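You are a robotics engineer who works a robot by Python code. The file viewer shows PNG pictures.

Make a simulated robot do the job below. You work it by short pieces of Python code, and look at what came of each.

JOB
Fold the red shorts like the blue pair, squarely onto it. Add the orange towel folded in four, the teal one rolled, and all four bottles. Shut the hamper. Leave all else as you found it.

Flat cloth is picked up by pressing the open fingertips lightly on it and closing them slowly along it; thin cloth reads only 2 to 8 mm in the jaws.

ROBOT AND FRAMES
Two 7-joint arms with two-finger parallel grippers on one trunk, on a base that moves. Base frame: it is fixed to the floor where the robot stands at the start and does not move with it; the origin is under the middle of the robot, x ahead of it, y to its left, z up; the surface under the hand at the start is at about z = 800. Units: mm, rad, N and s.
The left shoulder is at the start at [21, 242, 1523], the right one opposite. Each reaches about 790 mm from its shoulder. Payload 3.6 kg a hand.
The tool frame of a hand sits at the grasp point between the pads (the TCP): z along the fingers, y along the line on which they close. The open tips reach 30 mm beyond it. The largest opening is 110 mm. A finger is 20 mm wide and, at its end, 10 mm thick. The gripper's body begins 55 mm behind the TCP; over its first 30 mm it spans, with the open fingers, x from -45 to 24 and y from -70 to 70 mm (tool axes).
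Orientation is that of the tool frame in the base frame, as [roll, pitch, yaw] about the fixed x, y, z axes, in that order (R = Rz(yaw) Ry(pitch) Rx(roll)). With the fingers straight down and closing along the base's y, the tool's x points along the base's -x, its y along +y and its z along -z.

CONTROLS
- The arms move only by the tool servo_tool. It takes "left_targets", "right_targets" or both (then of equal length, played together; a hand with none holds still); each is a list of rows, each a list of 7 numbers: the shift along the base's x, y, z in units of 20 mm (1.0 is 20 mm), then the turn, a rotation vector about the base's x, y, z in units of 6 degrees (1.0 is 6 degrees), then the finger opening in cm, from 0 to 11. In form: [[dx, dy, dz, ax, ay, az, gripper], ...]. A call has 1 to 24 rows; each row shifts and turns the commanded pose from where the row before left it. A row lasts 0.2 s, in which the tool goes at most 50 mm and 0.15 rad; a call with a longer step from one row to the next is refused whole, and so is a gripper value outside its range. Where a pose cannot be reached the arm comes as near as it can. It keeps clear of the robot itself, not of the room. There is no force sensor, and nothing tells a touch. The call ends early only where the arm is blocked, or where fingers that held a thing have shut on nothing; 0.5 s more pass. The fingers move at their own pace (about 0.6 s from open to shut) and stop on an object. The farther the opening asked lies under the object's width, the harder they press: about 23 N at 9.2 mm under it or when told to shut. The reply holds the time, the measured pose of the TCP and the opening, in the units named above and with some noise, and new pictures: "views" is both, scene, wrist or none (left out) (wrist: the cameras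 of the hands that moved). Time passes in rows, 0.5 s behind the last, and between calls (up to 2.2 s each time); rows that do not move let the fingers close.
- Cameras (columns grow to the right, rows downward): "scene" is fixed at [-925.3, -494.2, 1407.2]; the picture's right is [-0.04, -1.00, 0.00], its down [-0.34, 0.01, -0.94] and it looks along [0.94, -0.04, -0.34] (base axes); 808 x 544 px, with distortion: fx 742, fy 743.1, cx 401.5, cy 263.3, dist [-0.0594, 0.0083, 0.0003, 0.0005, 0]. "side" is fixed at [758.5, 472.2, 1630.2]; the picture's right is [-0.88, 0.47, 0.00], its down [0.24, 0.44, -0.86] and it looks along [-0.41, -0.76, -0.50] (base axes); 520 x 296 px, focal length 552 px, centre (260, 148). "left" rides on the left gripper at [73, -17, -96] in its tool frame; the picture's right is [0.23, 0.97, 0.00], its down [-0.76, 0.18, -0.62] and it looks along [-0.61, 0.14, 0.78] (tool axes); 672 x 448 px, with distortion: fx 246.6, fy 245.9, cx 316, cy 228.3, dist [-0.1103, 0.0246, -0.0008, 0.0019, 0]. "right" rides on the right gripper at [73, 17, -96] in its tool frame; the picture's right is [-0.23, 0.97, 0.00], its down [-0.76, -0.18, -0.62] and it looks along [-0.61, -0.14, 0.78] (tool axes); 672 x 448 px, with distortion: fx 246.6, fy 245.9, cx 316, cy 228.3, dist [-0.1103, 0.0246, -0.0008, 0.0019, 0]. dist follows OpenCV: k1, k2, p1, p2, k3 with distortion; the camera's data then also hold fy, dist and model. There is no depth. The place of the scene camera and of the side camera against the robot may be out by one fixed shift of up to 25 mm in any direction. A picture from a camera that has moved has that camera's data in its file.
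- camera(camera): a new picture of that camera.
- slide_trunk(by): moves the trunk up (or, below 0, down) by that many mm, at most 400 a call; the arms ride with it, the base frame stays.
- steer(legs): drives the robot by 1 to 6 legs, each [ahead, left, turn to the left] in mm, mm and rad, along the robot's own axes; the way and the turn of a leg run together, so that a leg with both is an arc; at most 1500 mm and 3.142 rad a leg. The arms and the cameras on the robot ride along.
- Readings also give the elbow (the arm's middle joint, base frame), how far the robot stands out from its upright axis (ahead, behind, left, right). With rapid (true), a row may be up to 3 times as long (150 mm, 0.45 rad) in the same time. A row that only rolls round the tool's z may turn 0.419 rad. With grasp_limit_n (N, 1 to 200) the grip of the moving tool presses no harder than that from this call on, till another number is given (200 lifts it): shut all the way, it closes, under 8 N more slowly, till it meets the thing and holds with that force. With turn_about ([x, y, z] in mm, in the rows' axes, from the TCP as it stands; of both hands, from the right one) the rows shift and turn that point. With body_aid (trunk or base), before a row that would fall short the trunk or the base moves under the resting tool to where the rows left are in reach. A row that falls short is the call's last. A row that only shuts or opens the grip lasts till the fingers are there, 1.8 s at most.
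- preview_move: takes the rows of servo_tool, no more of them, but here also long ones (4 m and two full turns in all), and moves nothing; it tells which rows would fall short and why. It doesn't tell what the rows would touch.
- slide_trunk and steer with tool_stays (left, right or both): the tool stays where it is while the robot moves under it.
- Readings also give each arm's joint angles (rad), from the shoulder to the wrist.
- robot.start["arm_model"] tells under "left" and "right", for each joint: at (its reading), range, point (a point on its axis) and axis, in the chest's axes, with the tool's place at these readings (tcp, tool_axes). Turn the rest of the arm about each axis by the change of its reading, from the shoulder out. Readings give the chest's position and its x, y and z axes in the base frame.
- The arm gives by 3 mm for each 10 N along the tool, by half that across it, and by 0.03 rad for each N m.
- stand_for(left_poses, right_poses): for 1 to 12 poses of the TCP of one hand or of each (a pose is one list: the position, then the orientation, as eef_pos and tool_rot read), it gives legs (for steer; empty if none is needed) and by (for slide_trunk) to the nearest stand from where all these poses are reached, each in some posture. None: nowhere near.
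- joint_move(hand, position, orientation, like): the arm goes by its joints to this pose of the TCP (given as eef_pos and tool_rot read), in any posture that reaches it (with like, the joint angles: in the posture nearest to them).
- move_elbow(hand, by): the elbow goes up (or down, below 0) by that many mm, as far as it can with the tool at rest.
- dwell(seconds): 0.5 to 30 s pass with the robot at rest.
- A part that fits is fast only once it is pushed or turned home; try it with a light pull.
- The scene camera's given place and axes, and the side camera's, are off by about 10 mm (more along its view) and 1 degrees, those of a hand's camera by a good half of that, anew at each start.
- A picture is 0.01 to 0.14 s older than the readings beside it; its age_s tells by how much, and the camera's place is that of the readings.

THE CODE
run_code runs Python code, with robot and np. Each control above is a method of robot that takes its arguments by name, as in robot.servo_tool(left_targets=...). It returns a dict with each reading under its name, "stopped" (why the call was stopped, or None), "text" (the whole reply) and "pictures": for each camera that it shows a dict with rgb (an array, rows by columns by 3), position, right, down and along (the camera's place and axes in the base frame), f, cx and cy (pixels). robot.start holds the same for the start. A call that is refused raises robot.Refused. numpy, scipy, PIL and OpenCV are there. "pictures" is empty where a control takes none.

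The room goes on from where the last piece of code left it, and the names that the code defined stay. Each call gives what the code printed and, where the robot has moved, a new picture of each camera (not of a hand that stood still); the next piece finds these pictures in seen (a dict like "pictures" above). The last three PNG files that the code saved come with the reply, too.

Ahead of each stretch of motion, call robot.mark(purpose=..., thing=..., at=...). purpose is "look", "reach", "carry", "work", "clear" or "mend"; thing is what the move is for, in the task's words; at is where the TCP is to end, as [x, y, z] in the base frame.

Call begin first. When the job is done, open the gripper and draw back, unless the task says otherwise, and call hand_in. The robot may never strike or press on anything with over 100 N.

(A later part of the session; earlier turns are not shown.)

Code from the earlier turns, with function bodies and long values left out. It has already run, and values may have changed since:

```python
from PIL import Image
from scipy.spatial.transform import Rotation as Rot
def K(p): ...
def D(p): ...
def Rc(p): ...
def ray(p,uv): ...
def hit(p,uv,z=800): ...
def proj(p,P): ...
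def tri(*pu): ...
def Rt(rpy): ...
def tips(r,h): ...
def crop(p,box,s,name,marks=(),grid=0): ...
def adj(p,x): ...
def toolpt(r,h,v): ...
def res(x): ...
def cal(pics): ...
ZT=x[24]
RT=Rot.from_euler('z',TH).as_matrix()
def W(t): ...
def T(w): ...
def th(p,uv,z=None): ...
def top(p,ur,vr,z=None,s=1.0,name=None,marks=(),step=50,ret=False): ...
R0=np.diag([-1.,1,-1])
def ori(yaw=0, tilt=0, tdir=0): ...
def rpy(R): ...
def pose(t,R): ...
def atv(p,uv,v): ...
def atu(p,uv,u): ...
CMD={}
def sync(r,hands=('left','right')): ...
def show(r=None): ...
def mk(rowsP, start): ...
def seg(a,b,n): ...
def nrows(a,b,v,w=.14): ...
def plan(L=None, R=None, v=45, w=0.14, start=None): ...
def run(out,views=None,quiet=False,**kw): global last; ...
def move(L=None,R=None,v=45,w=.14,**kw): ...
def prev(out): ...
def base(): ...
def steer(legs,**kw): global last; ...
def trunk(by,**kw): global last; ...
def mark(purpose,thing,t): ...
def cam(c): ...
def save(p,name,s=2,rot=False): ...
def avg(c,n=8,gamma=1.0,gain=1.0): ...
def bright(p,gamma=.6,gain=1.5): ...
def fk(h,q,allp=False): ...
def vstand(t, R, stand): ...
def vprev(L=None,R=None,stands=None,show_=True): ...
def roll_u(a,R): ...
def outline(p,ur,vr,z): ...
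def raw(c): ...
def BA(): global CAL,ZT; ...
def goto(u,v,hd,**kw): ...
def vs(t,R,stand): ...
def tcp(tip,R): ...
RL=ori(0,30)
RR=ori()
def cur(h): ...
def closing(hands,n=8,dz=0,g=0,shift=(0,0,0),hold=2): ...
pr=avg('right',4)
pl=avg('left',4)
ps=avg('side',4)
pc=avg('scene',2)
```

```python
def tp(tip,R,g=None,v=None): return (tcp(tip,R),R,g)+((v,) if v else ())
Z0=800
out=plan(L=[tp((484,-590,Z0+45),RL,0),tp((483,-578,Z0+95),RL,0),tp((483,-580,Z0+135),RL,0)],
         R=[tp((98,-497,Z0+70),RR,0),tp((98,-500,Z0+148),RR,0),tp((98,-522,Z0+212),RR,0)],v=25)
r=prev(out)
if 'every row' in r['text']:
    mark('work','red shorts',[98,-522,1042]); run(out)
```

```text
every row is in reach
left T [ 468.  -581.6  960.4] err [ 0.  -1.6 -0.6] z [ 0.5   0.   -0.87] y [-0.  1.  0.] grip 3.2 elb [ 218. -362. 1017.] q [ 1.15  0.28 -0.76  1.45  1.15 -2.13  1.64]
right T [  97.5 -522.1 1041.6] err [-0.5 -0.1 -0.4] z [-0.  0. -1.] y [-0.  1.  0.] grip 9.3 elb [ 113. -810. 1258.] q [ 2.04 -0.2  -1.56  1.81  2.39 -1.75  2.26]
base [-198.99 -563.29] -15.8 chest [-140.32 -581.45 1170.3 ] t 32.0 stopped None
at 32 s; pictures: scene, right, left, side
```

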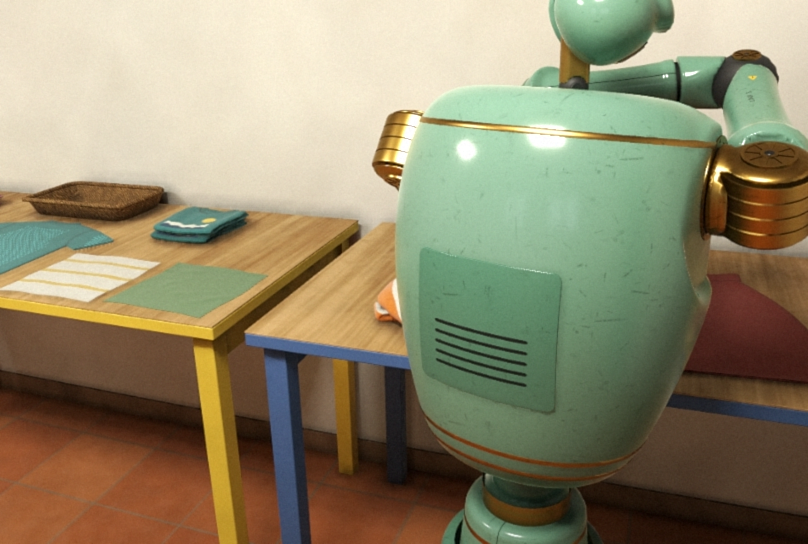

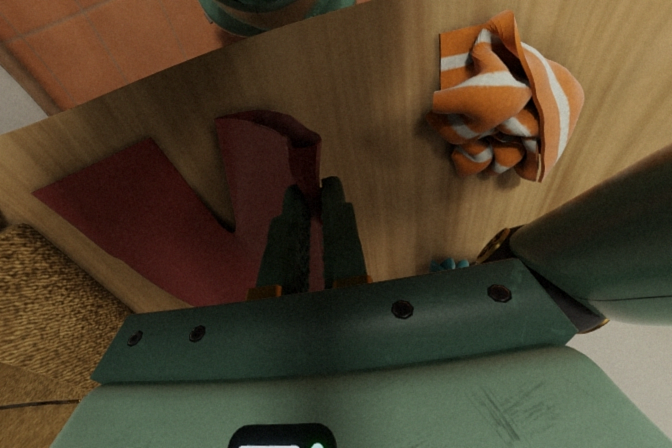

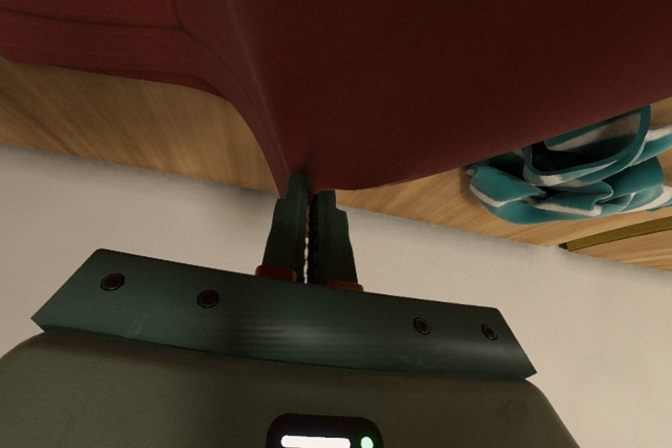

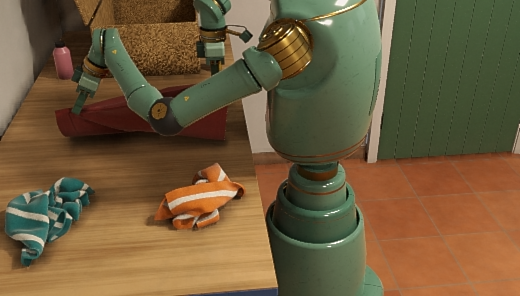

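```python
pr=avg('right',4);pl=avg('left',4);ps=avg('side',4);pc=avg('scene',2)
top(bright(pr,.7,2),(0,620),(-1200,-400),z=ZT+4,s=1.6,name='a.png')
top(bright(pl,.7,2),(300,700),(-1100,-400),z=ZT+4,s=1.6,name='b.png')
Image.fromarray(np.hstack([top(ps,(0,620),(-1200,-400),z=ZT+4,s=1.2),top(pc,(0,620),(-1100,-700),z=ZT+4,s=1.2)])).save('c.png')
print(th(pr,[(33,193),(151,137),(233,231)],ZT+4))
```

```text
[[   92.65 -1034.01   800.94]
 [   71.16  -755.18   800.94]
 [  257.94  -713.04   800.94]]
at 32 s; pictures: a.png, b.png, c.png
```

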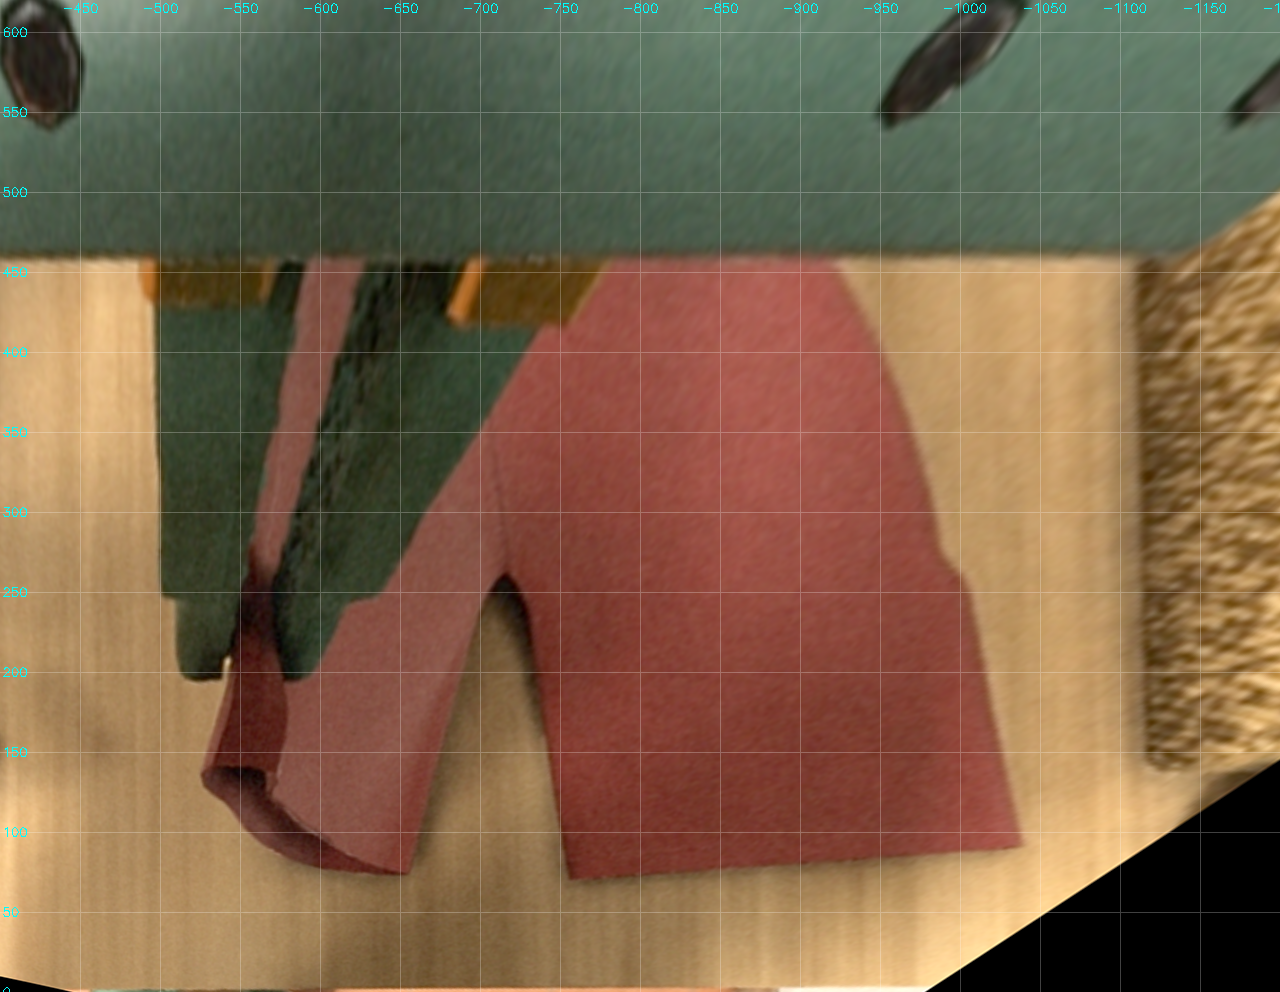

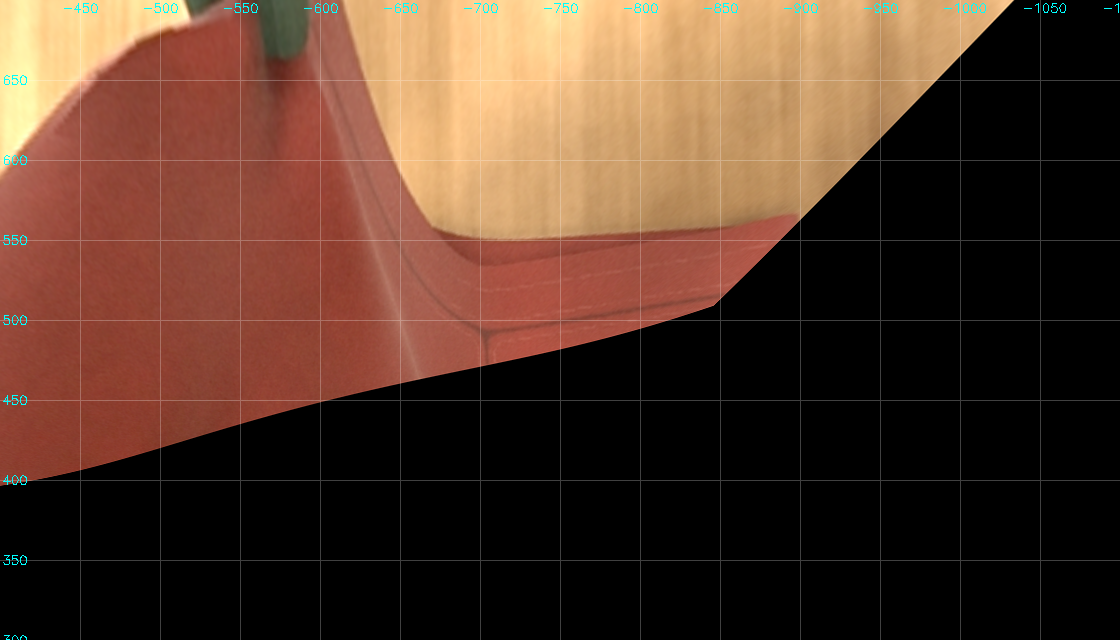

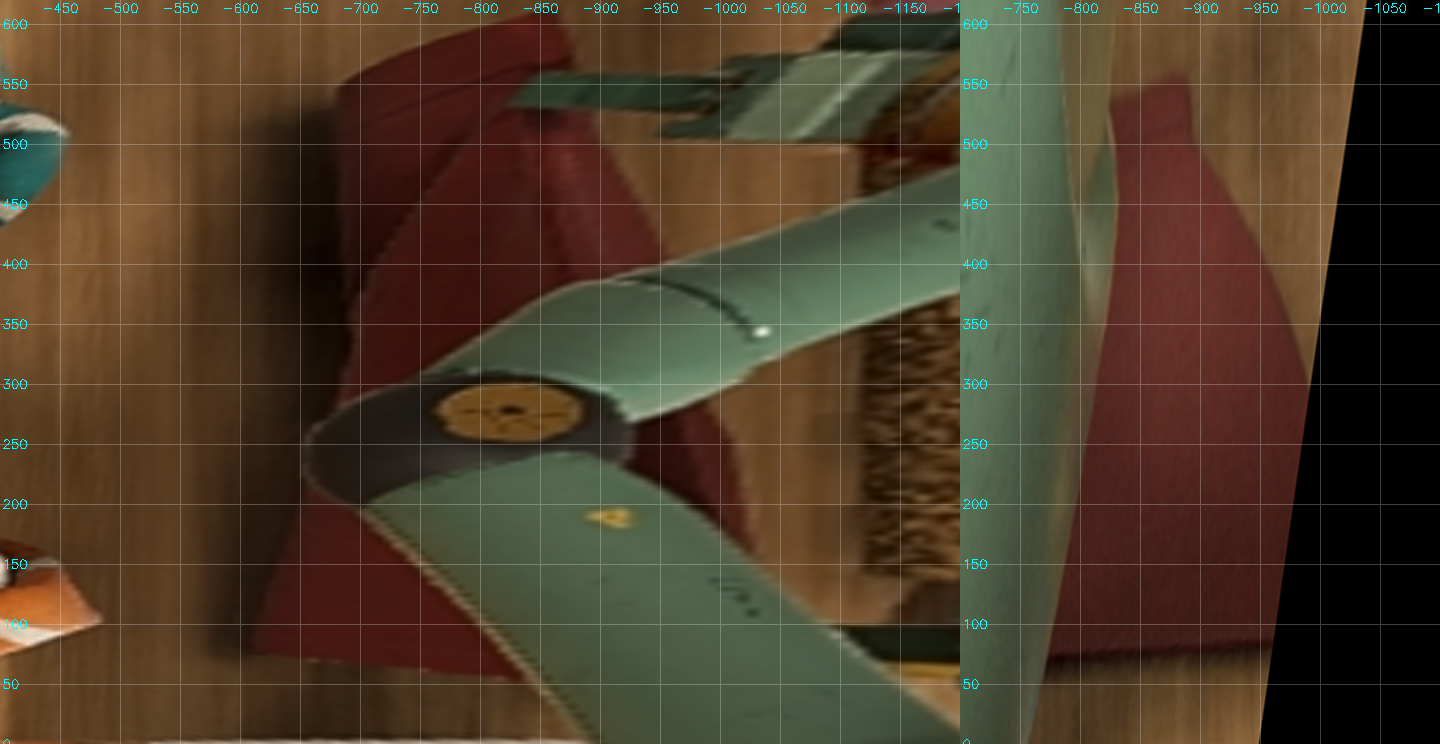

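```python
RL1=roll_u(6,RL);RR1=roll_u(4,RR)
out=plan(L=[tp((490,-574,Z0+108),RL1,0)],R=[tp((108,-590,Z0+208),RR1,0)],v=25)
r=prev(out)
if 'every row' in r['text']:
    mark('work','red shorts',[108,-855,1038]); run(out)
    b=base(); goto(b[0],b[1]-260,b[2])
```

```text
every row is in reach
left T [ 475.3 -577.6  933.7] err [ 0.3 -0.9 -0.1] z [ 0.5   0.09 -0.86] y [0.   0.99 0.11] grip 3.2 elb [ 217. -370. 1016.] q [ 1.15  0.26 -0.82  1.36  1.07 -2.1   1.58]
right T [ 107.8 -592.  1037.5] err [-0.2  0.1 -0.4] z [-0.    0.07 -1.  ] y [-0.    1.    0.07] grip 9.1 elb [ 108. -894. 1239.] q [ 1.96  0.07 -1.55  2.02  2.31 -1.73  2.2 ]
base [-198.99 -563.29] -15.8 chest [-140.35 -581.36 1171.4 ] t 33.4 stopped None
left T [ 475.8 -835.4  934. ] err [0. 0. 0.] z [ 0.5   0.09 -0.86] y [0.   0.99 0.1 ] grip 3.2 elb [ 217. -629. 1016.] q [ 1.15  0.26 -0.82  1.36  1.07 -2.1   1.58]
right T [ 108.3 -849.8 1037. ] err [0. 0. 0.] z [-0.    0.07 -1.  ] y [-0.    1.    0.07] grip 9.1 elb [  109. -1154.  1240.] q [ 1.96  0.07 -1.55  2.02  2.31 -1.73  2.2 ]
base [-196.96 -827.21] -15.6 chest [-139.48 -838.43 1171.4 ] t 35.6 stopped None
at 36 s; pictures: scene, right, left, side
```

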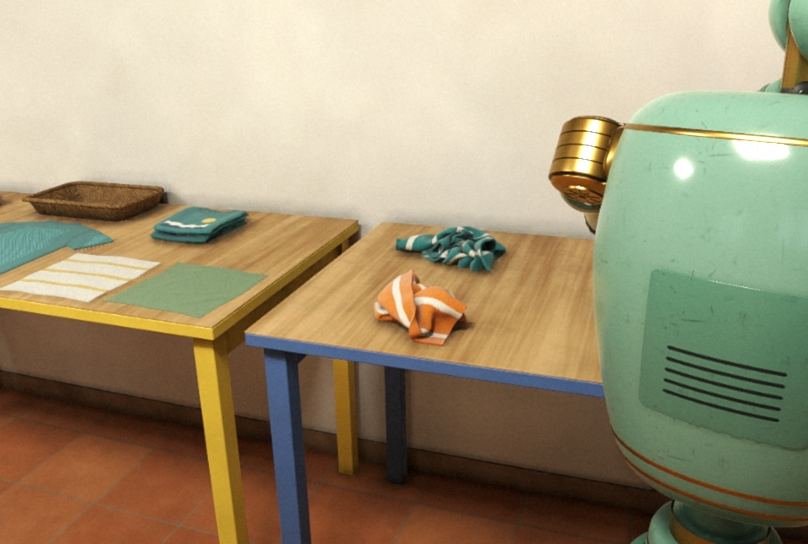

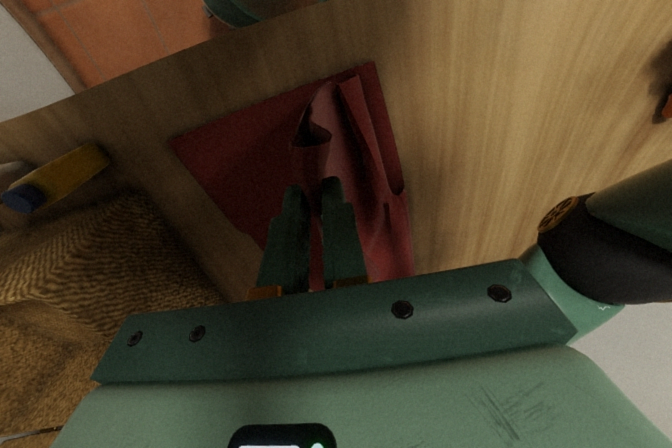

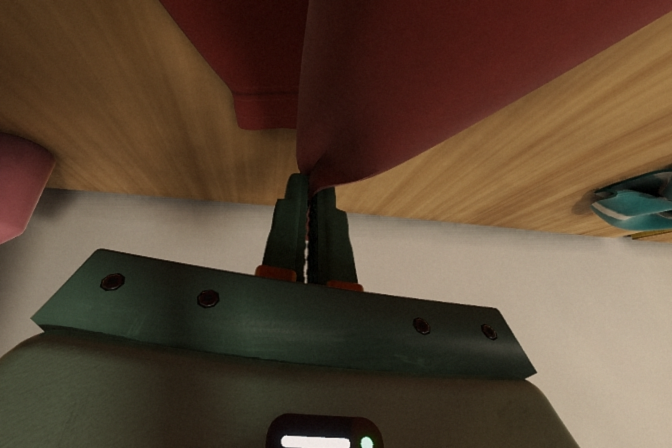

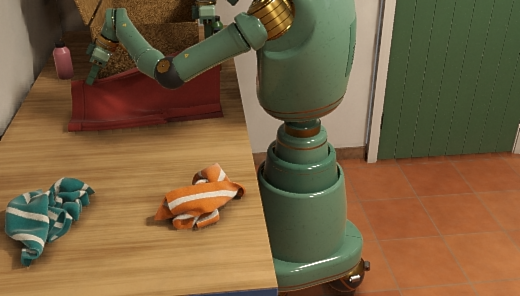

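```python
pr=avg('right',4);pl=avg('left',4);ps=avg('side',4)
top(bright(pr,.7,2.5),(0,480),(-1200,-600),z=ZT+4,s=2,name='a.png')
top(bright(pl,.7,2),(380,700),(-1100,-600),z=ZT+4,s=2,name='b.png')
crop(bright(ps,.8,1.5),(40,40,260,150),6,'c.png')
print(th(pr,[(170,141),(374,61)],ZT+4),th(pl,[(238,128),(233,94)],ZT+10))
```

```text
[[   92.08 -1032.62   800.94]
 [   71.11  -756.42   800.94]] [[ 559.98 -893.15  806.94]
 [ 520.58 -894.47  806.94]]
at 37 s; pictures: a.png, b.png, c.png
```

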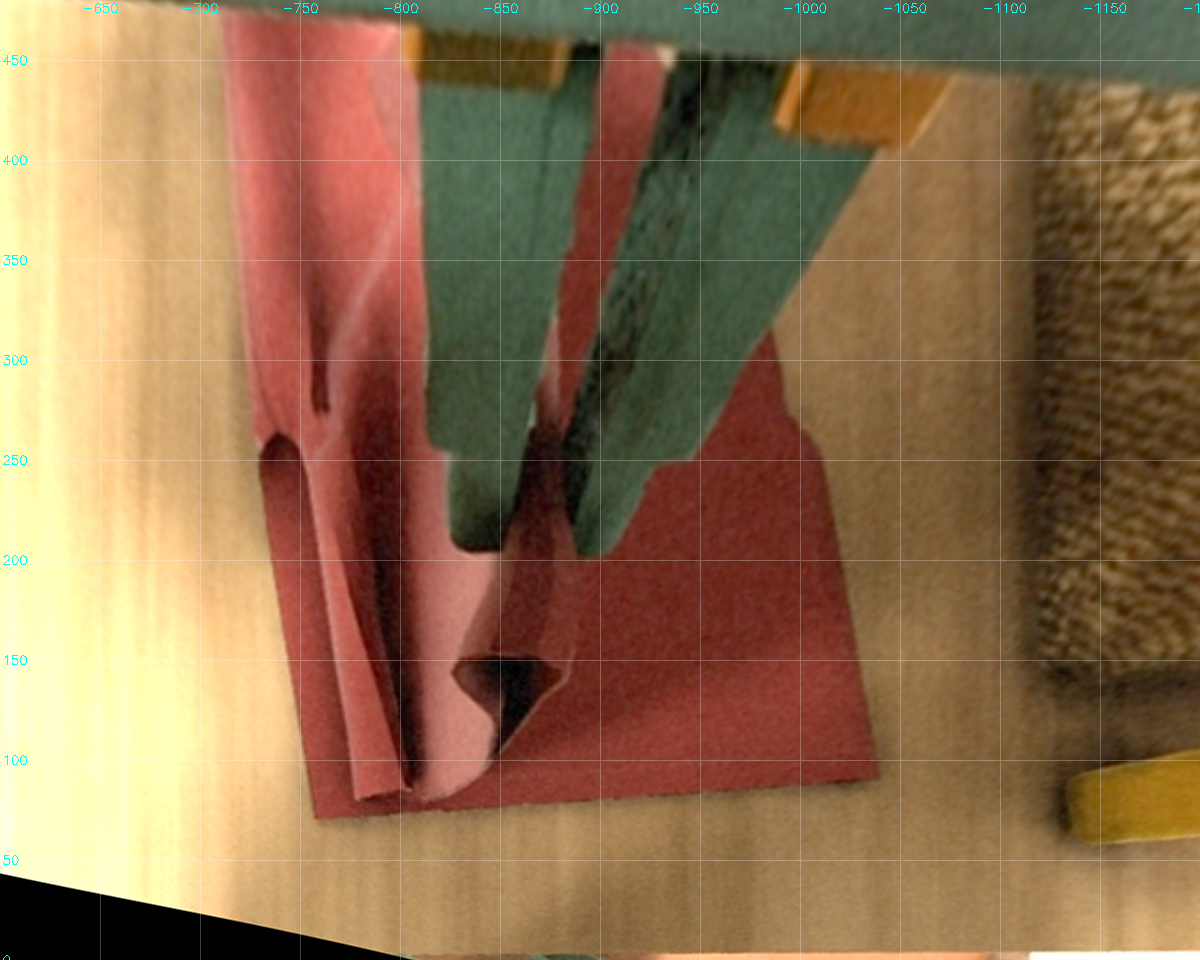

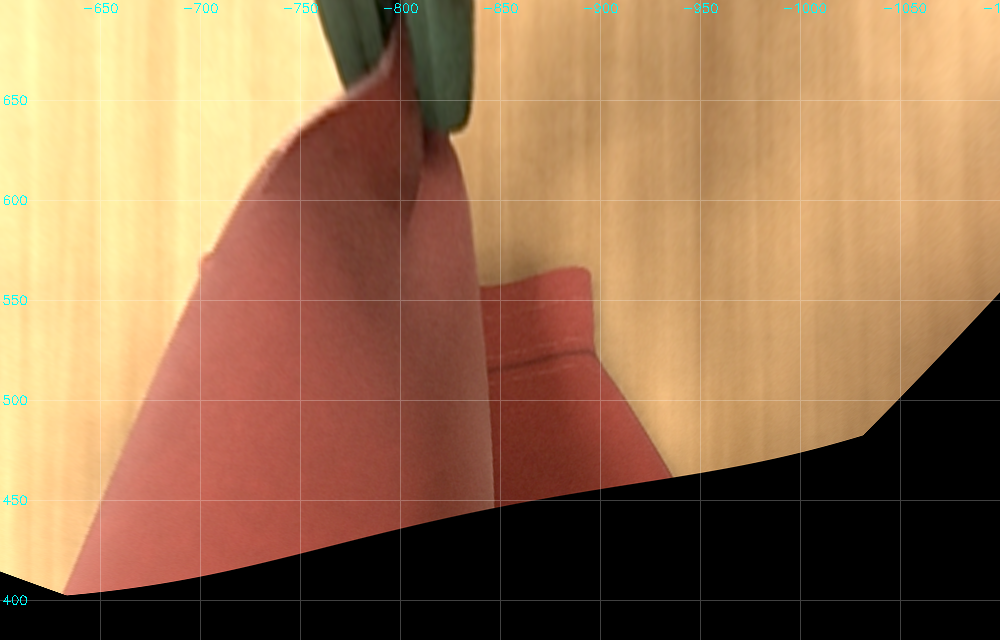

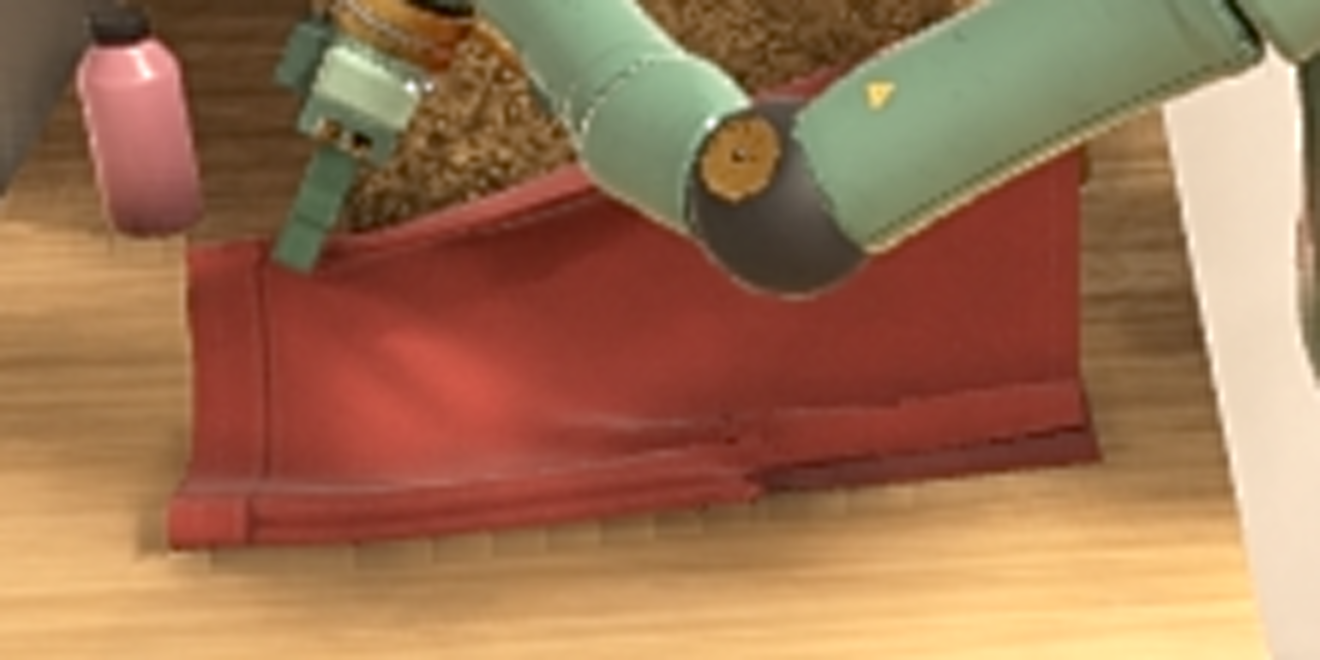

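```python
def yawed(a,R): return Rot.from_euler('z',a,degrees=True).as_matrix()@R
RL2=yawed(4,roll_u(20,RL));RR2=yawed(4,roll_u(12,RR))
out=plan(L=[tp((497,-854,Z0+76),yawed(2,roll_u(12,RL)),0),tp((502,-867,Z0+42),yawed(3,roll_u(17,RL)),0),tp((505,-874,Z0+20),RL2,0)],
         R=[tp((117,-932,Z0+140),yawed(2,roll_u(8,RR)),0),tp((123,-982,Z0+62),yawed(3,roll_u(11,RR)),0),tp((125,-997,Z0+16),RR2,0)],v=25)
r=prev(out)
if 'every row' in r['text']:
    mark('work','red shorts',[125,-1003,846]); run(out)
    pr=avg('right',4);pl=avg('left',4);ps=avg('side',4)
    top(bright(pr,.7,2.5),(0,300),(-1150,-700),z=ZT+6,s=2.5,name='a.png')
    top(bright(pl,.7,2),(380,700),(-1100,-600),z=ZT+6,s=2,name='b.png')
    crop(bright(ps,.8,1.5),(40,40,260,150),6,'c.png')
```

```text
every row is in reach
left T [ 490.1 -886.1  844.7] err [-0.5 -2.2  0.3] z [ 0.48  0.33 -0.81] y [-0.06  0.94  0.34] grip 3.2 elb [ 202. -741. 1043.] q [ 1.27 -0.09 -1.05  0.62  0.78 -1.75  1.47]
right T [  126.4 -1004.2   846.2] err [ 1.  -1.   0.9] z [-0.01  0.2  -0.98] y [-0.06  0.98  0.2 ] grip 9.1 elb [    9. -1303.  1071.] q [ 1.37  0.64 -1.65  2.12  1.7  -1.53  1.6 ]
base [-196.98 -827.44] -15.6 chest [-139.58 -840.09 1171.  ] t 39.9 stopped None
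at 40 s; pictures: scene, right, left, side, a.png, b.png, c.png
```

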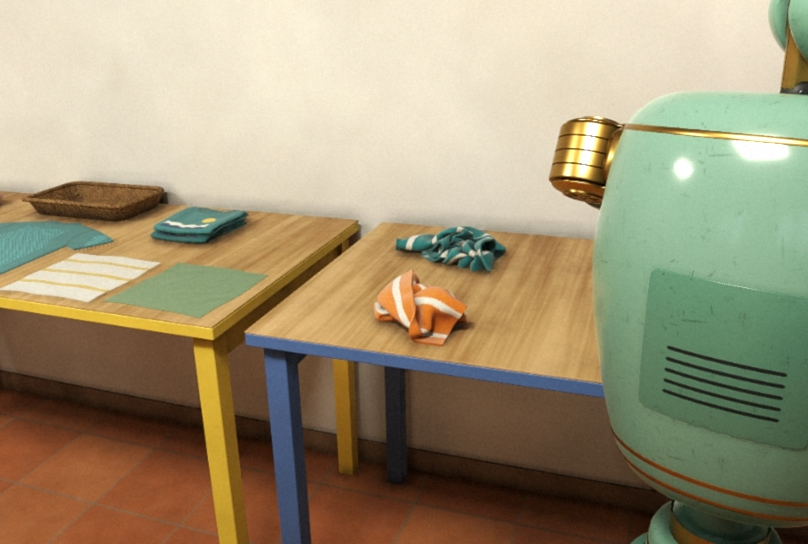

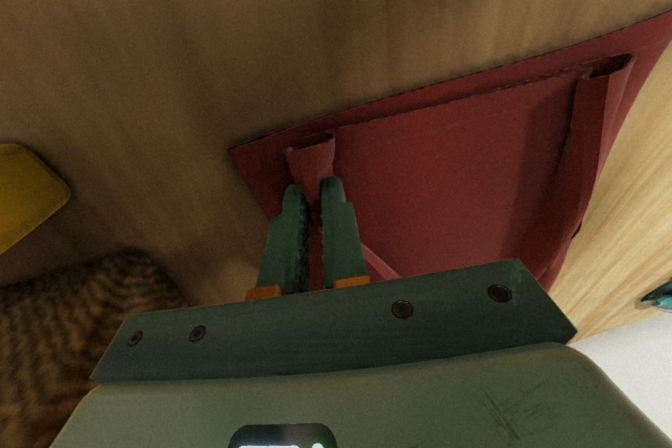

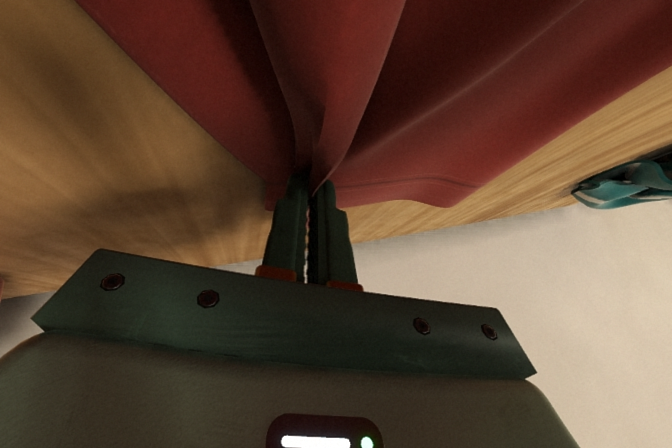

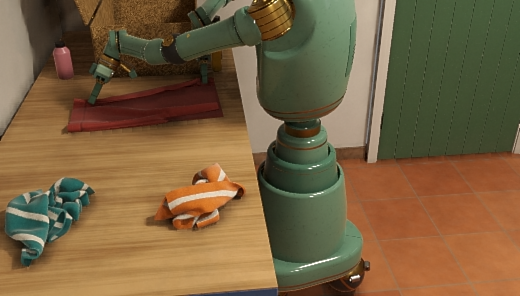

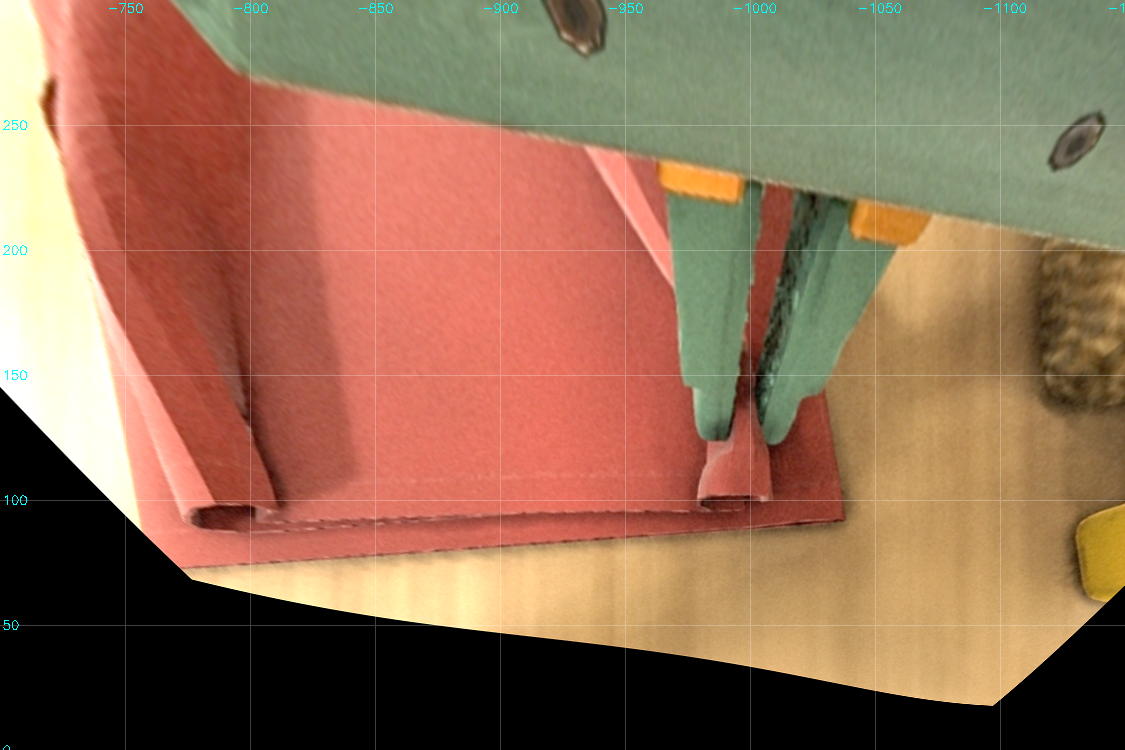

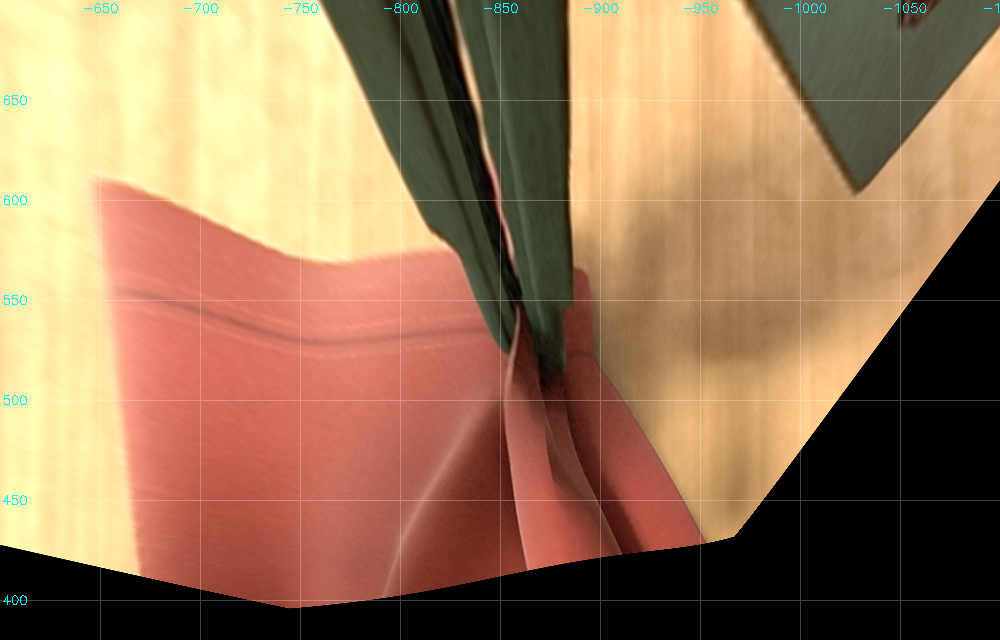

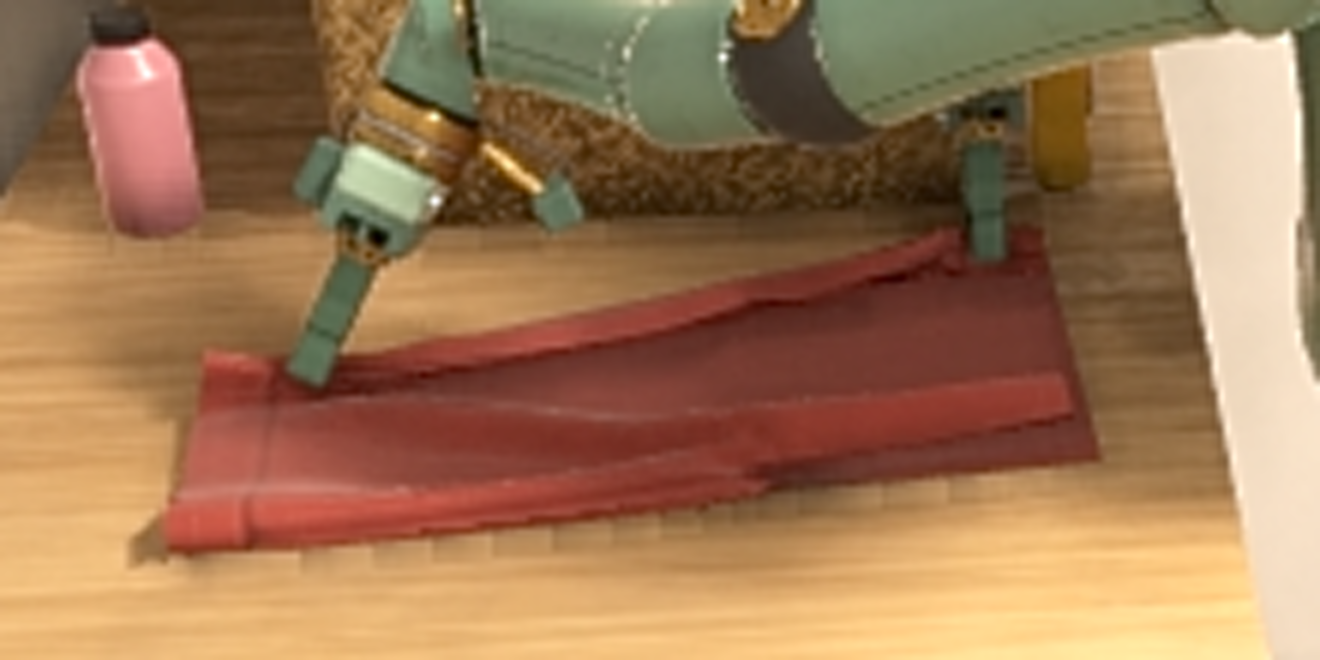

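```python
RL3=yawed(4,roll_u(8,RL));RR3=yawed(4,roll_u(2,RR))
out=plan(L=[tp((506,-888,Z0+21),yawed(4,roll_u(14,RL)),32,8),tp((508,-912,Z0+22),RL3,32,10),tp((490,-915,Z0+100),yawed(4,RL),50,30)],
         R=[tp((126,-1011,Z0+15),yawed(4,roll_u(7,RR)),36,8),tp((128,-1038,Z0+16),RR3,36,10),tp((135,-1025,Z0+110),yawed(4,RR),50,30)])
r=prev(out)
if 'every row' in r['text']:
    mark('clear','red shorts',[135,-1025,940]); run(out)
    pr=avg('right',4);pl=avg('left',4);ps=avg('side',4)
    top(bright(pr,.7,2.5),(0,400),(-1150,-650),z=ZT+8,s=2.2,name='a.png')
    save(bright(pl,.7,1.5),'b.png',rot=True)
    crop(bright(ps,.8,1.5),(40,40,260,150),6,'c.png')
```

```text
every row is in reach
left T [ 474.7 -917.5  926.6] err [-0.3 -1.5  0.6] z [ 0.5   0.04 -0.86] y [-0.07  1.    0.01] grip 50.2 elb [ 215. -693. 1034.] q [ 1.23  0.06 -0.88  1.11  0.96 -1.93  1.66]
right T [  135.7 -1026.1   940.1] err [ 0.7 -1.1  0.1] z [ 0.  0. -1.] y [-0.07  1.    0.  ] grip 50.2 elb [   36. -1298.  1156.] q [ 1.7   0.59 -1.67  2.19  2.04 -1.8   1.82]
base [-196.88 -827.4 ] -15.6 chest [-139.69 -839.81 1171.3 ] t 42.4 stopped None
at 42 s; pictures: scene, right, left, side, a.png, b.png, c.png
```

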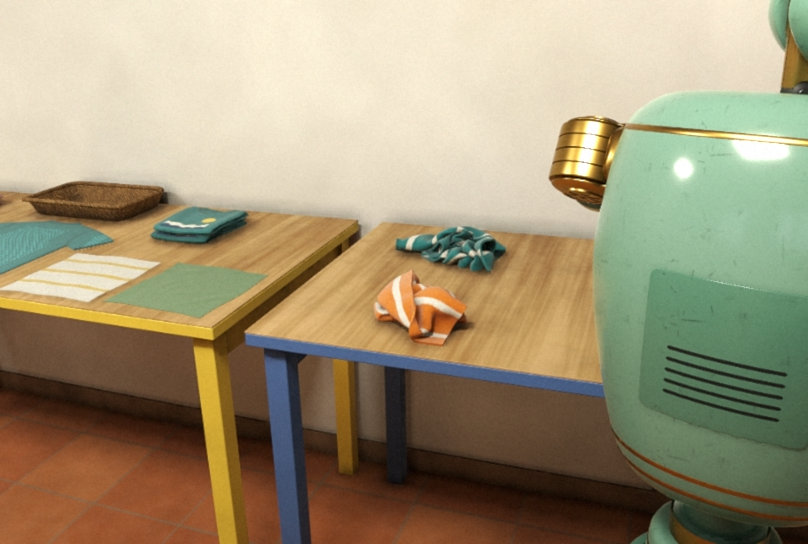

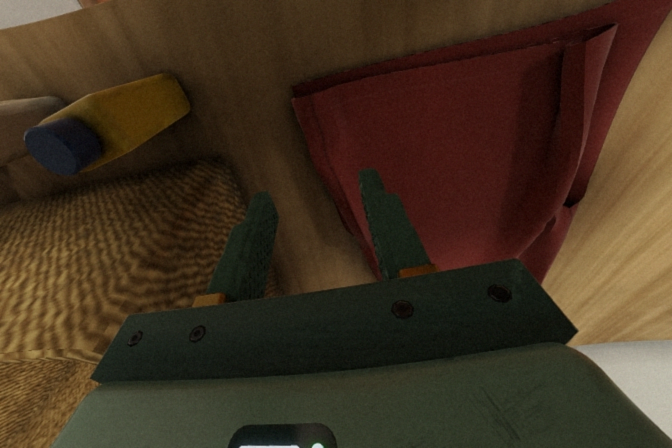

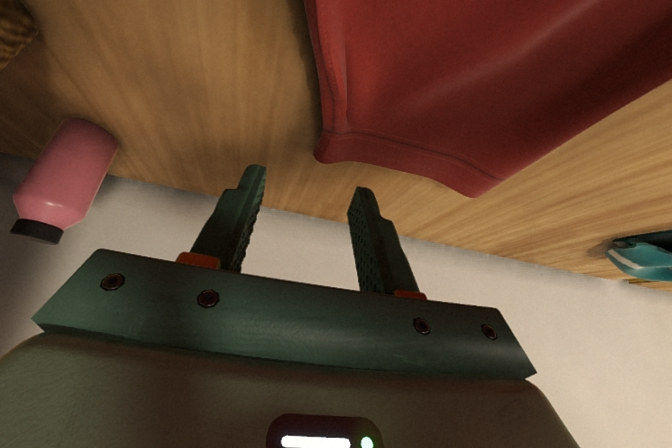

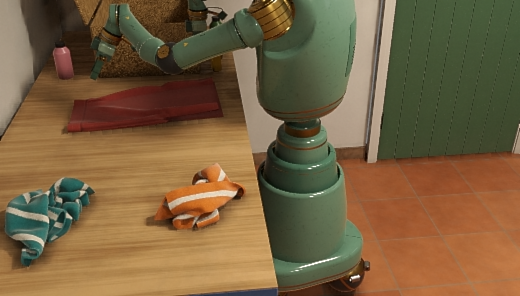

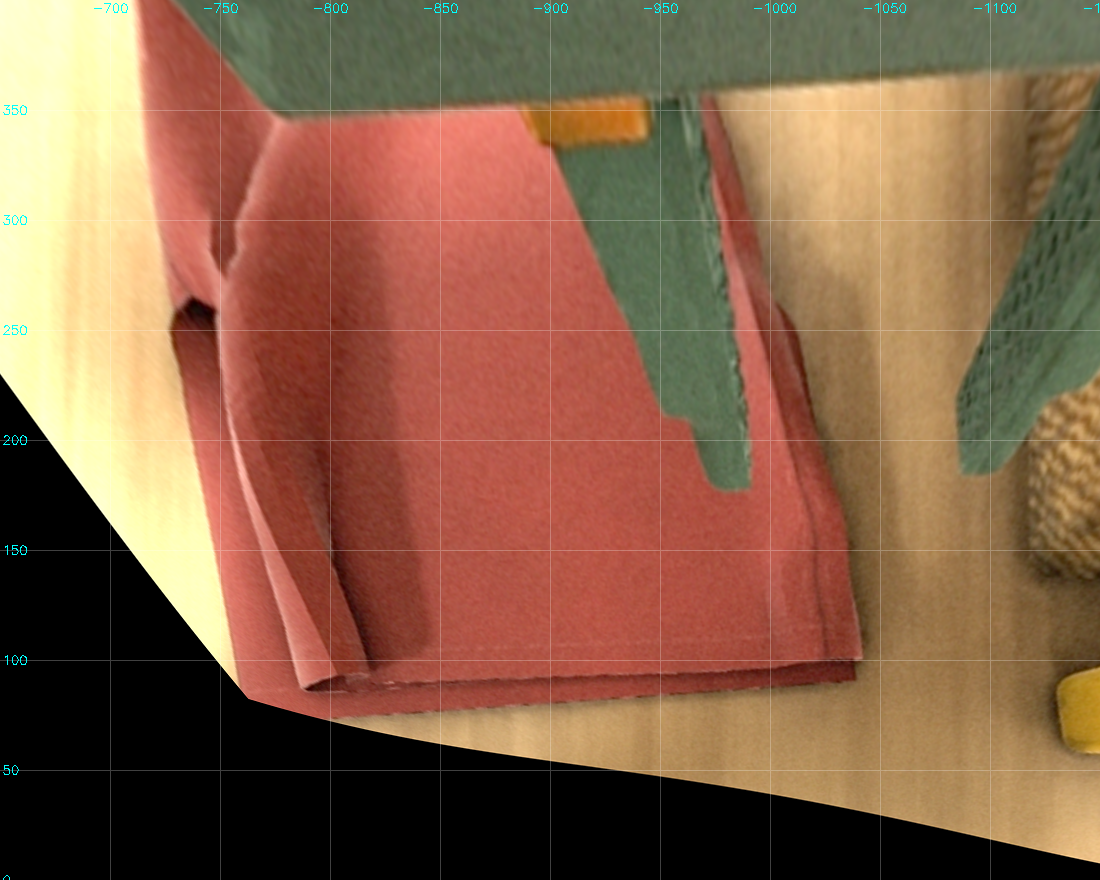

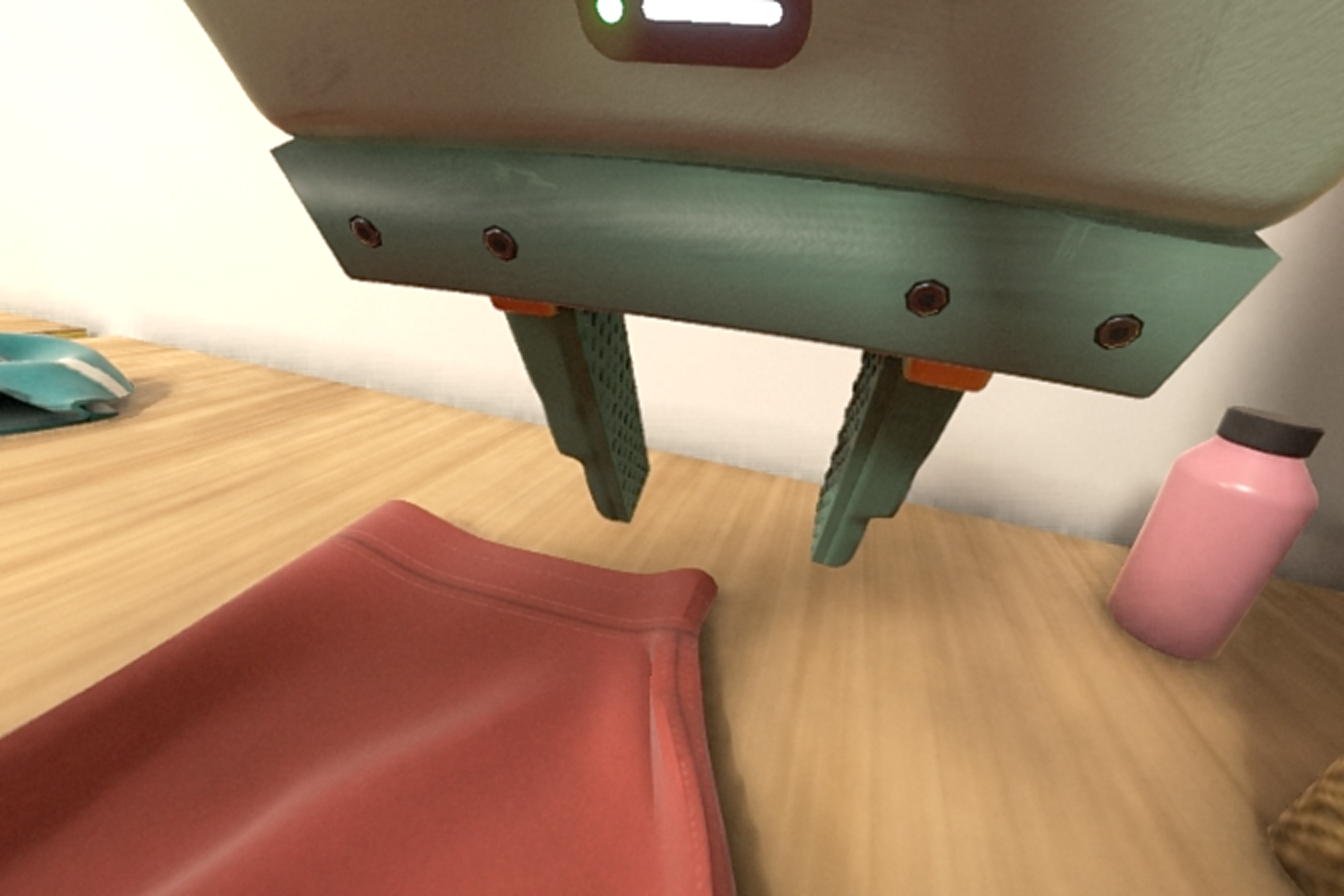

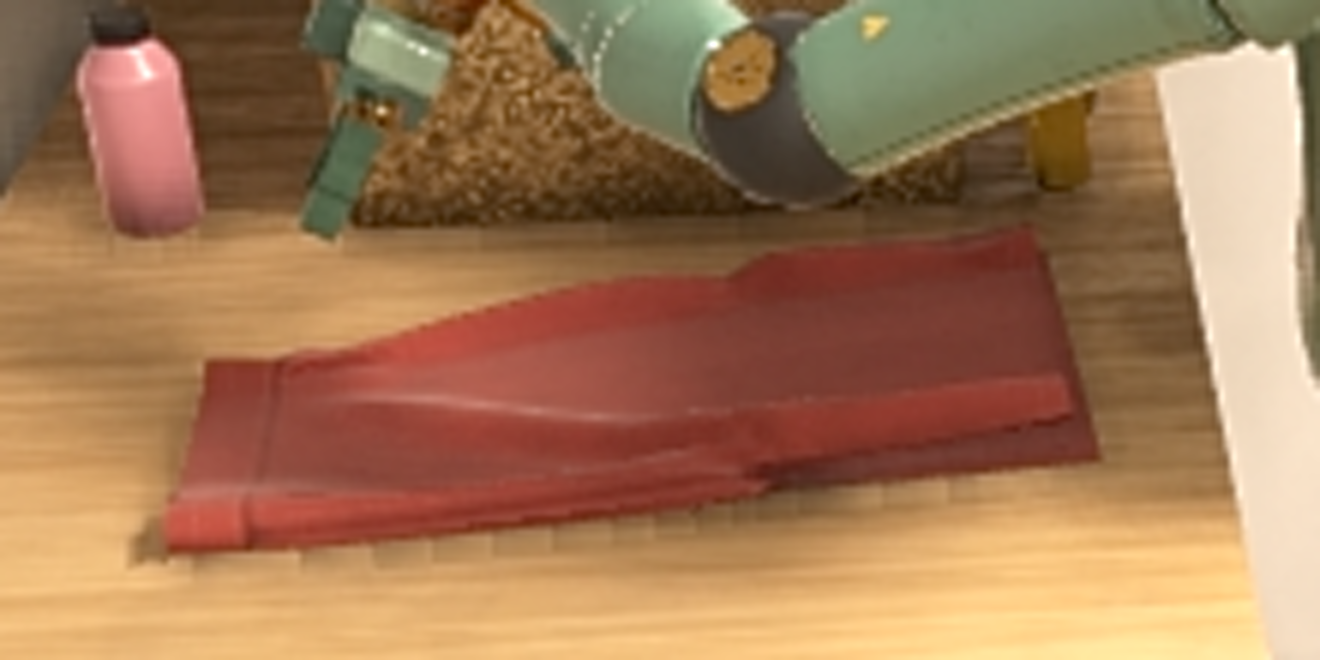

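```python
def O2(yaw,roll=0,tilt=0):
    # yaw about z, then roll about u (fingers toward +v), then tilt (fingers toward +u)
    return RT@Rot.from_euler('y',-tilt,degrees=True).as_matrix()@Rot.from_euler('x',roll,degrees=True).as_matrix()@Rot.from_euler('z',yaw,degrees=True).as_matrix()@R0
SB=tuple(base())+(1171,)
for ly,ro in((90,0),(-90,18)):
  for SH in[(-185,-1230,-10),(-185,-1280,0)]:
    print('==',ly,ro,SH)
    Lw=[tp((300,-790,900),O2(ly/2,ro/2,10)),tp((274,-775,805),yawed(4.3,O2(ly,ro))),tp((274,-775,990),yawed(4.3,O2(ly,ro)))]
    Rw=[tp((250,-980,900),O2(45,ro/2)),tp((288,-958,805),yawed(4.3,O2(90,ro))),tp((288,-958,990),yawed(4.3,O2(90,ro)))]
    # bowing moves the chest ahead: present chest is 58 ahead of base, at 1270 about 30, at 1450 about 5
    def sh(S_,cz,bow): 
        a=np.radians(S_[2]); return (S_[0]-(58-bow)*np.cos(a),S_[1]-(58-bow)*np.sin(a),S_[2],cz)
    Lw+=[tp((420,-1213,1275),O2(ly,ro,15)),tp((470,-1213,1085),O2(ly,ro,25)),tp((330,-1213,950),O2(ly,ro,10)),tp((215,-1213,845),O2(ly,ro,-8))]
    Rw+=[tp((420,-1396,1275),O2(90,ro,15)),tp((470,-1396,1085),O2(90,ro,25)),tp((330,-1396,950),O2(90,ro,10)),tp((215,-1396,845),O2(90,ro,-8))]
    vprev(Lw,Rw,[SB]*3+[sh(SH,1456,5)]+[sh(SH,1270,35)]*3)
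```

```text
== 90 0 (-185, -1230, -10)
left hand would fall short: row 2, 3, 4, 6, 7 (row 2: joint 3, 7 at its end (1 is at the shoulder); short by 54.0 mm and 0.489 rad; another posture of the arm reaches the last pose; with body_aid the robot looks for a place from which the rows are in reach)
== 90 0 (-185, -1280, 0)
left hand would fall short: row 2, 3 (row 2: joint 3, 7 at its end (1 is at the shoulder); short by 54.0 mm and 0.489 rad; the last pose is in reach with the trunk moved by -50.0 mm; with body_aid the robot looks for a place from which the rows are in reach)
== -90 18 (-185, -1230, -10)
every row is in reach
== -90 18 (-185, -1280, 0)
every row is in reach
at 42 s; pictures: scene, side
```

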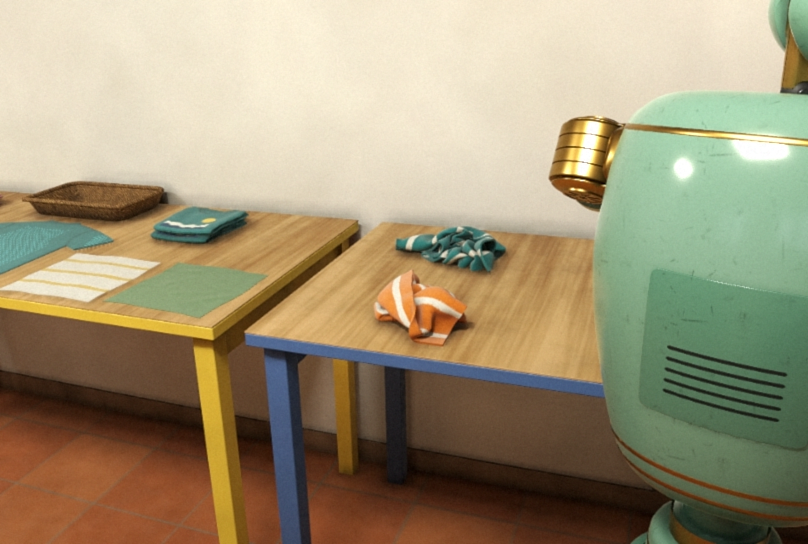

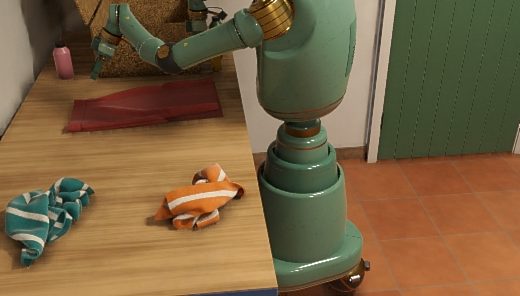

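```python
RL=yawed(4.3,O2(-90,14));RR=yawed(4.3,O2(90,4))
out=plan(L=[tp((370,-830,905),O2(-40,6,14),62),tp((274,-778,850),RL,72)],R=[tp((215,-975,900),O2(47,2),62),tp((288,-956,850),RR,72)],v=35)
r=prev(out)
if 'every row' in r['text']:
    mark('reach','red shorts',[281,-870,880]); run(out)
    pr=avg('right',4);pl=avg('left',4);ps=avg('side',4)
    top(bright(pr,.7,2.5),(0,620),(-1150,-650),z=ZT+10,s=1.6,name='a.png',marks=[(288,-956)])
    top(bright(pl,.7,2),(0,620),(-1150,-650),z=ZT+10,s=1.6,name='b.png',marks=[(274,-778)])
```

```text
every row is in reach
left T [ 274.4 -786.4  880.3] err [-0.1 -1.2  1.2] z [-0.02  0.24 -0.97] y [1.   0.07 0.  ] grip 72.0 elb [ 225. -547. 1048.] q [ 1.26  0.55 -1.31  1.83  2.14 -2.46  0.95]
right T [ 289.  -958.8  879.6] err [ 0.9 -0.7 -0.3] z [-0.    0.07 -1.  ] y [-1.   -0.07 -0.  ] grip 72.0 elb [   89. -1180.  1059.] q [ 1.36  0.17 -1.35  1.4   1.86 -1.95 -0.11]
base [-196.98 -827.44] -15.6 chest [-139.56 -839.86 1171.1 ] t 45.8 stopped None
at 46 s; pictures: scene, right, left, side, a.png, b.png
```

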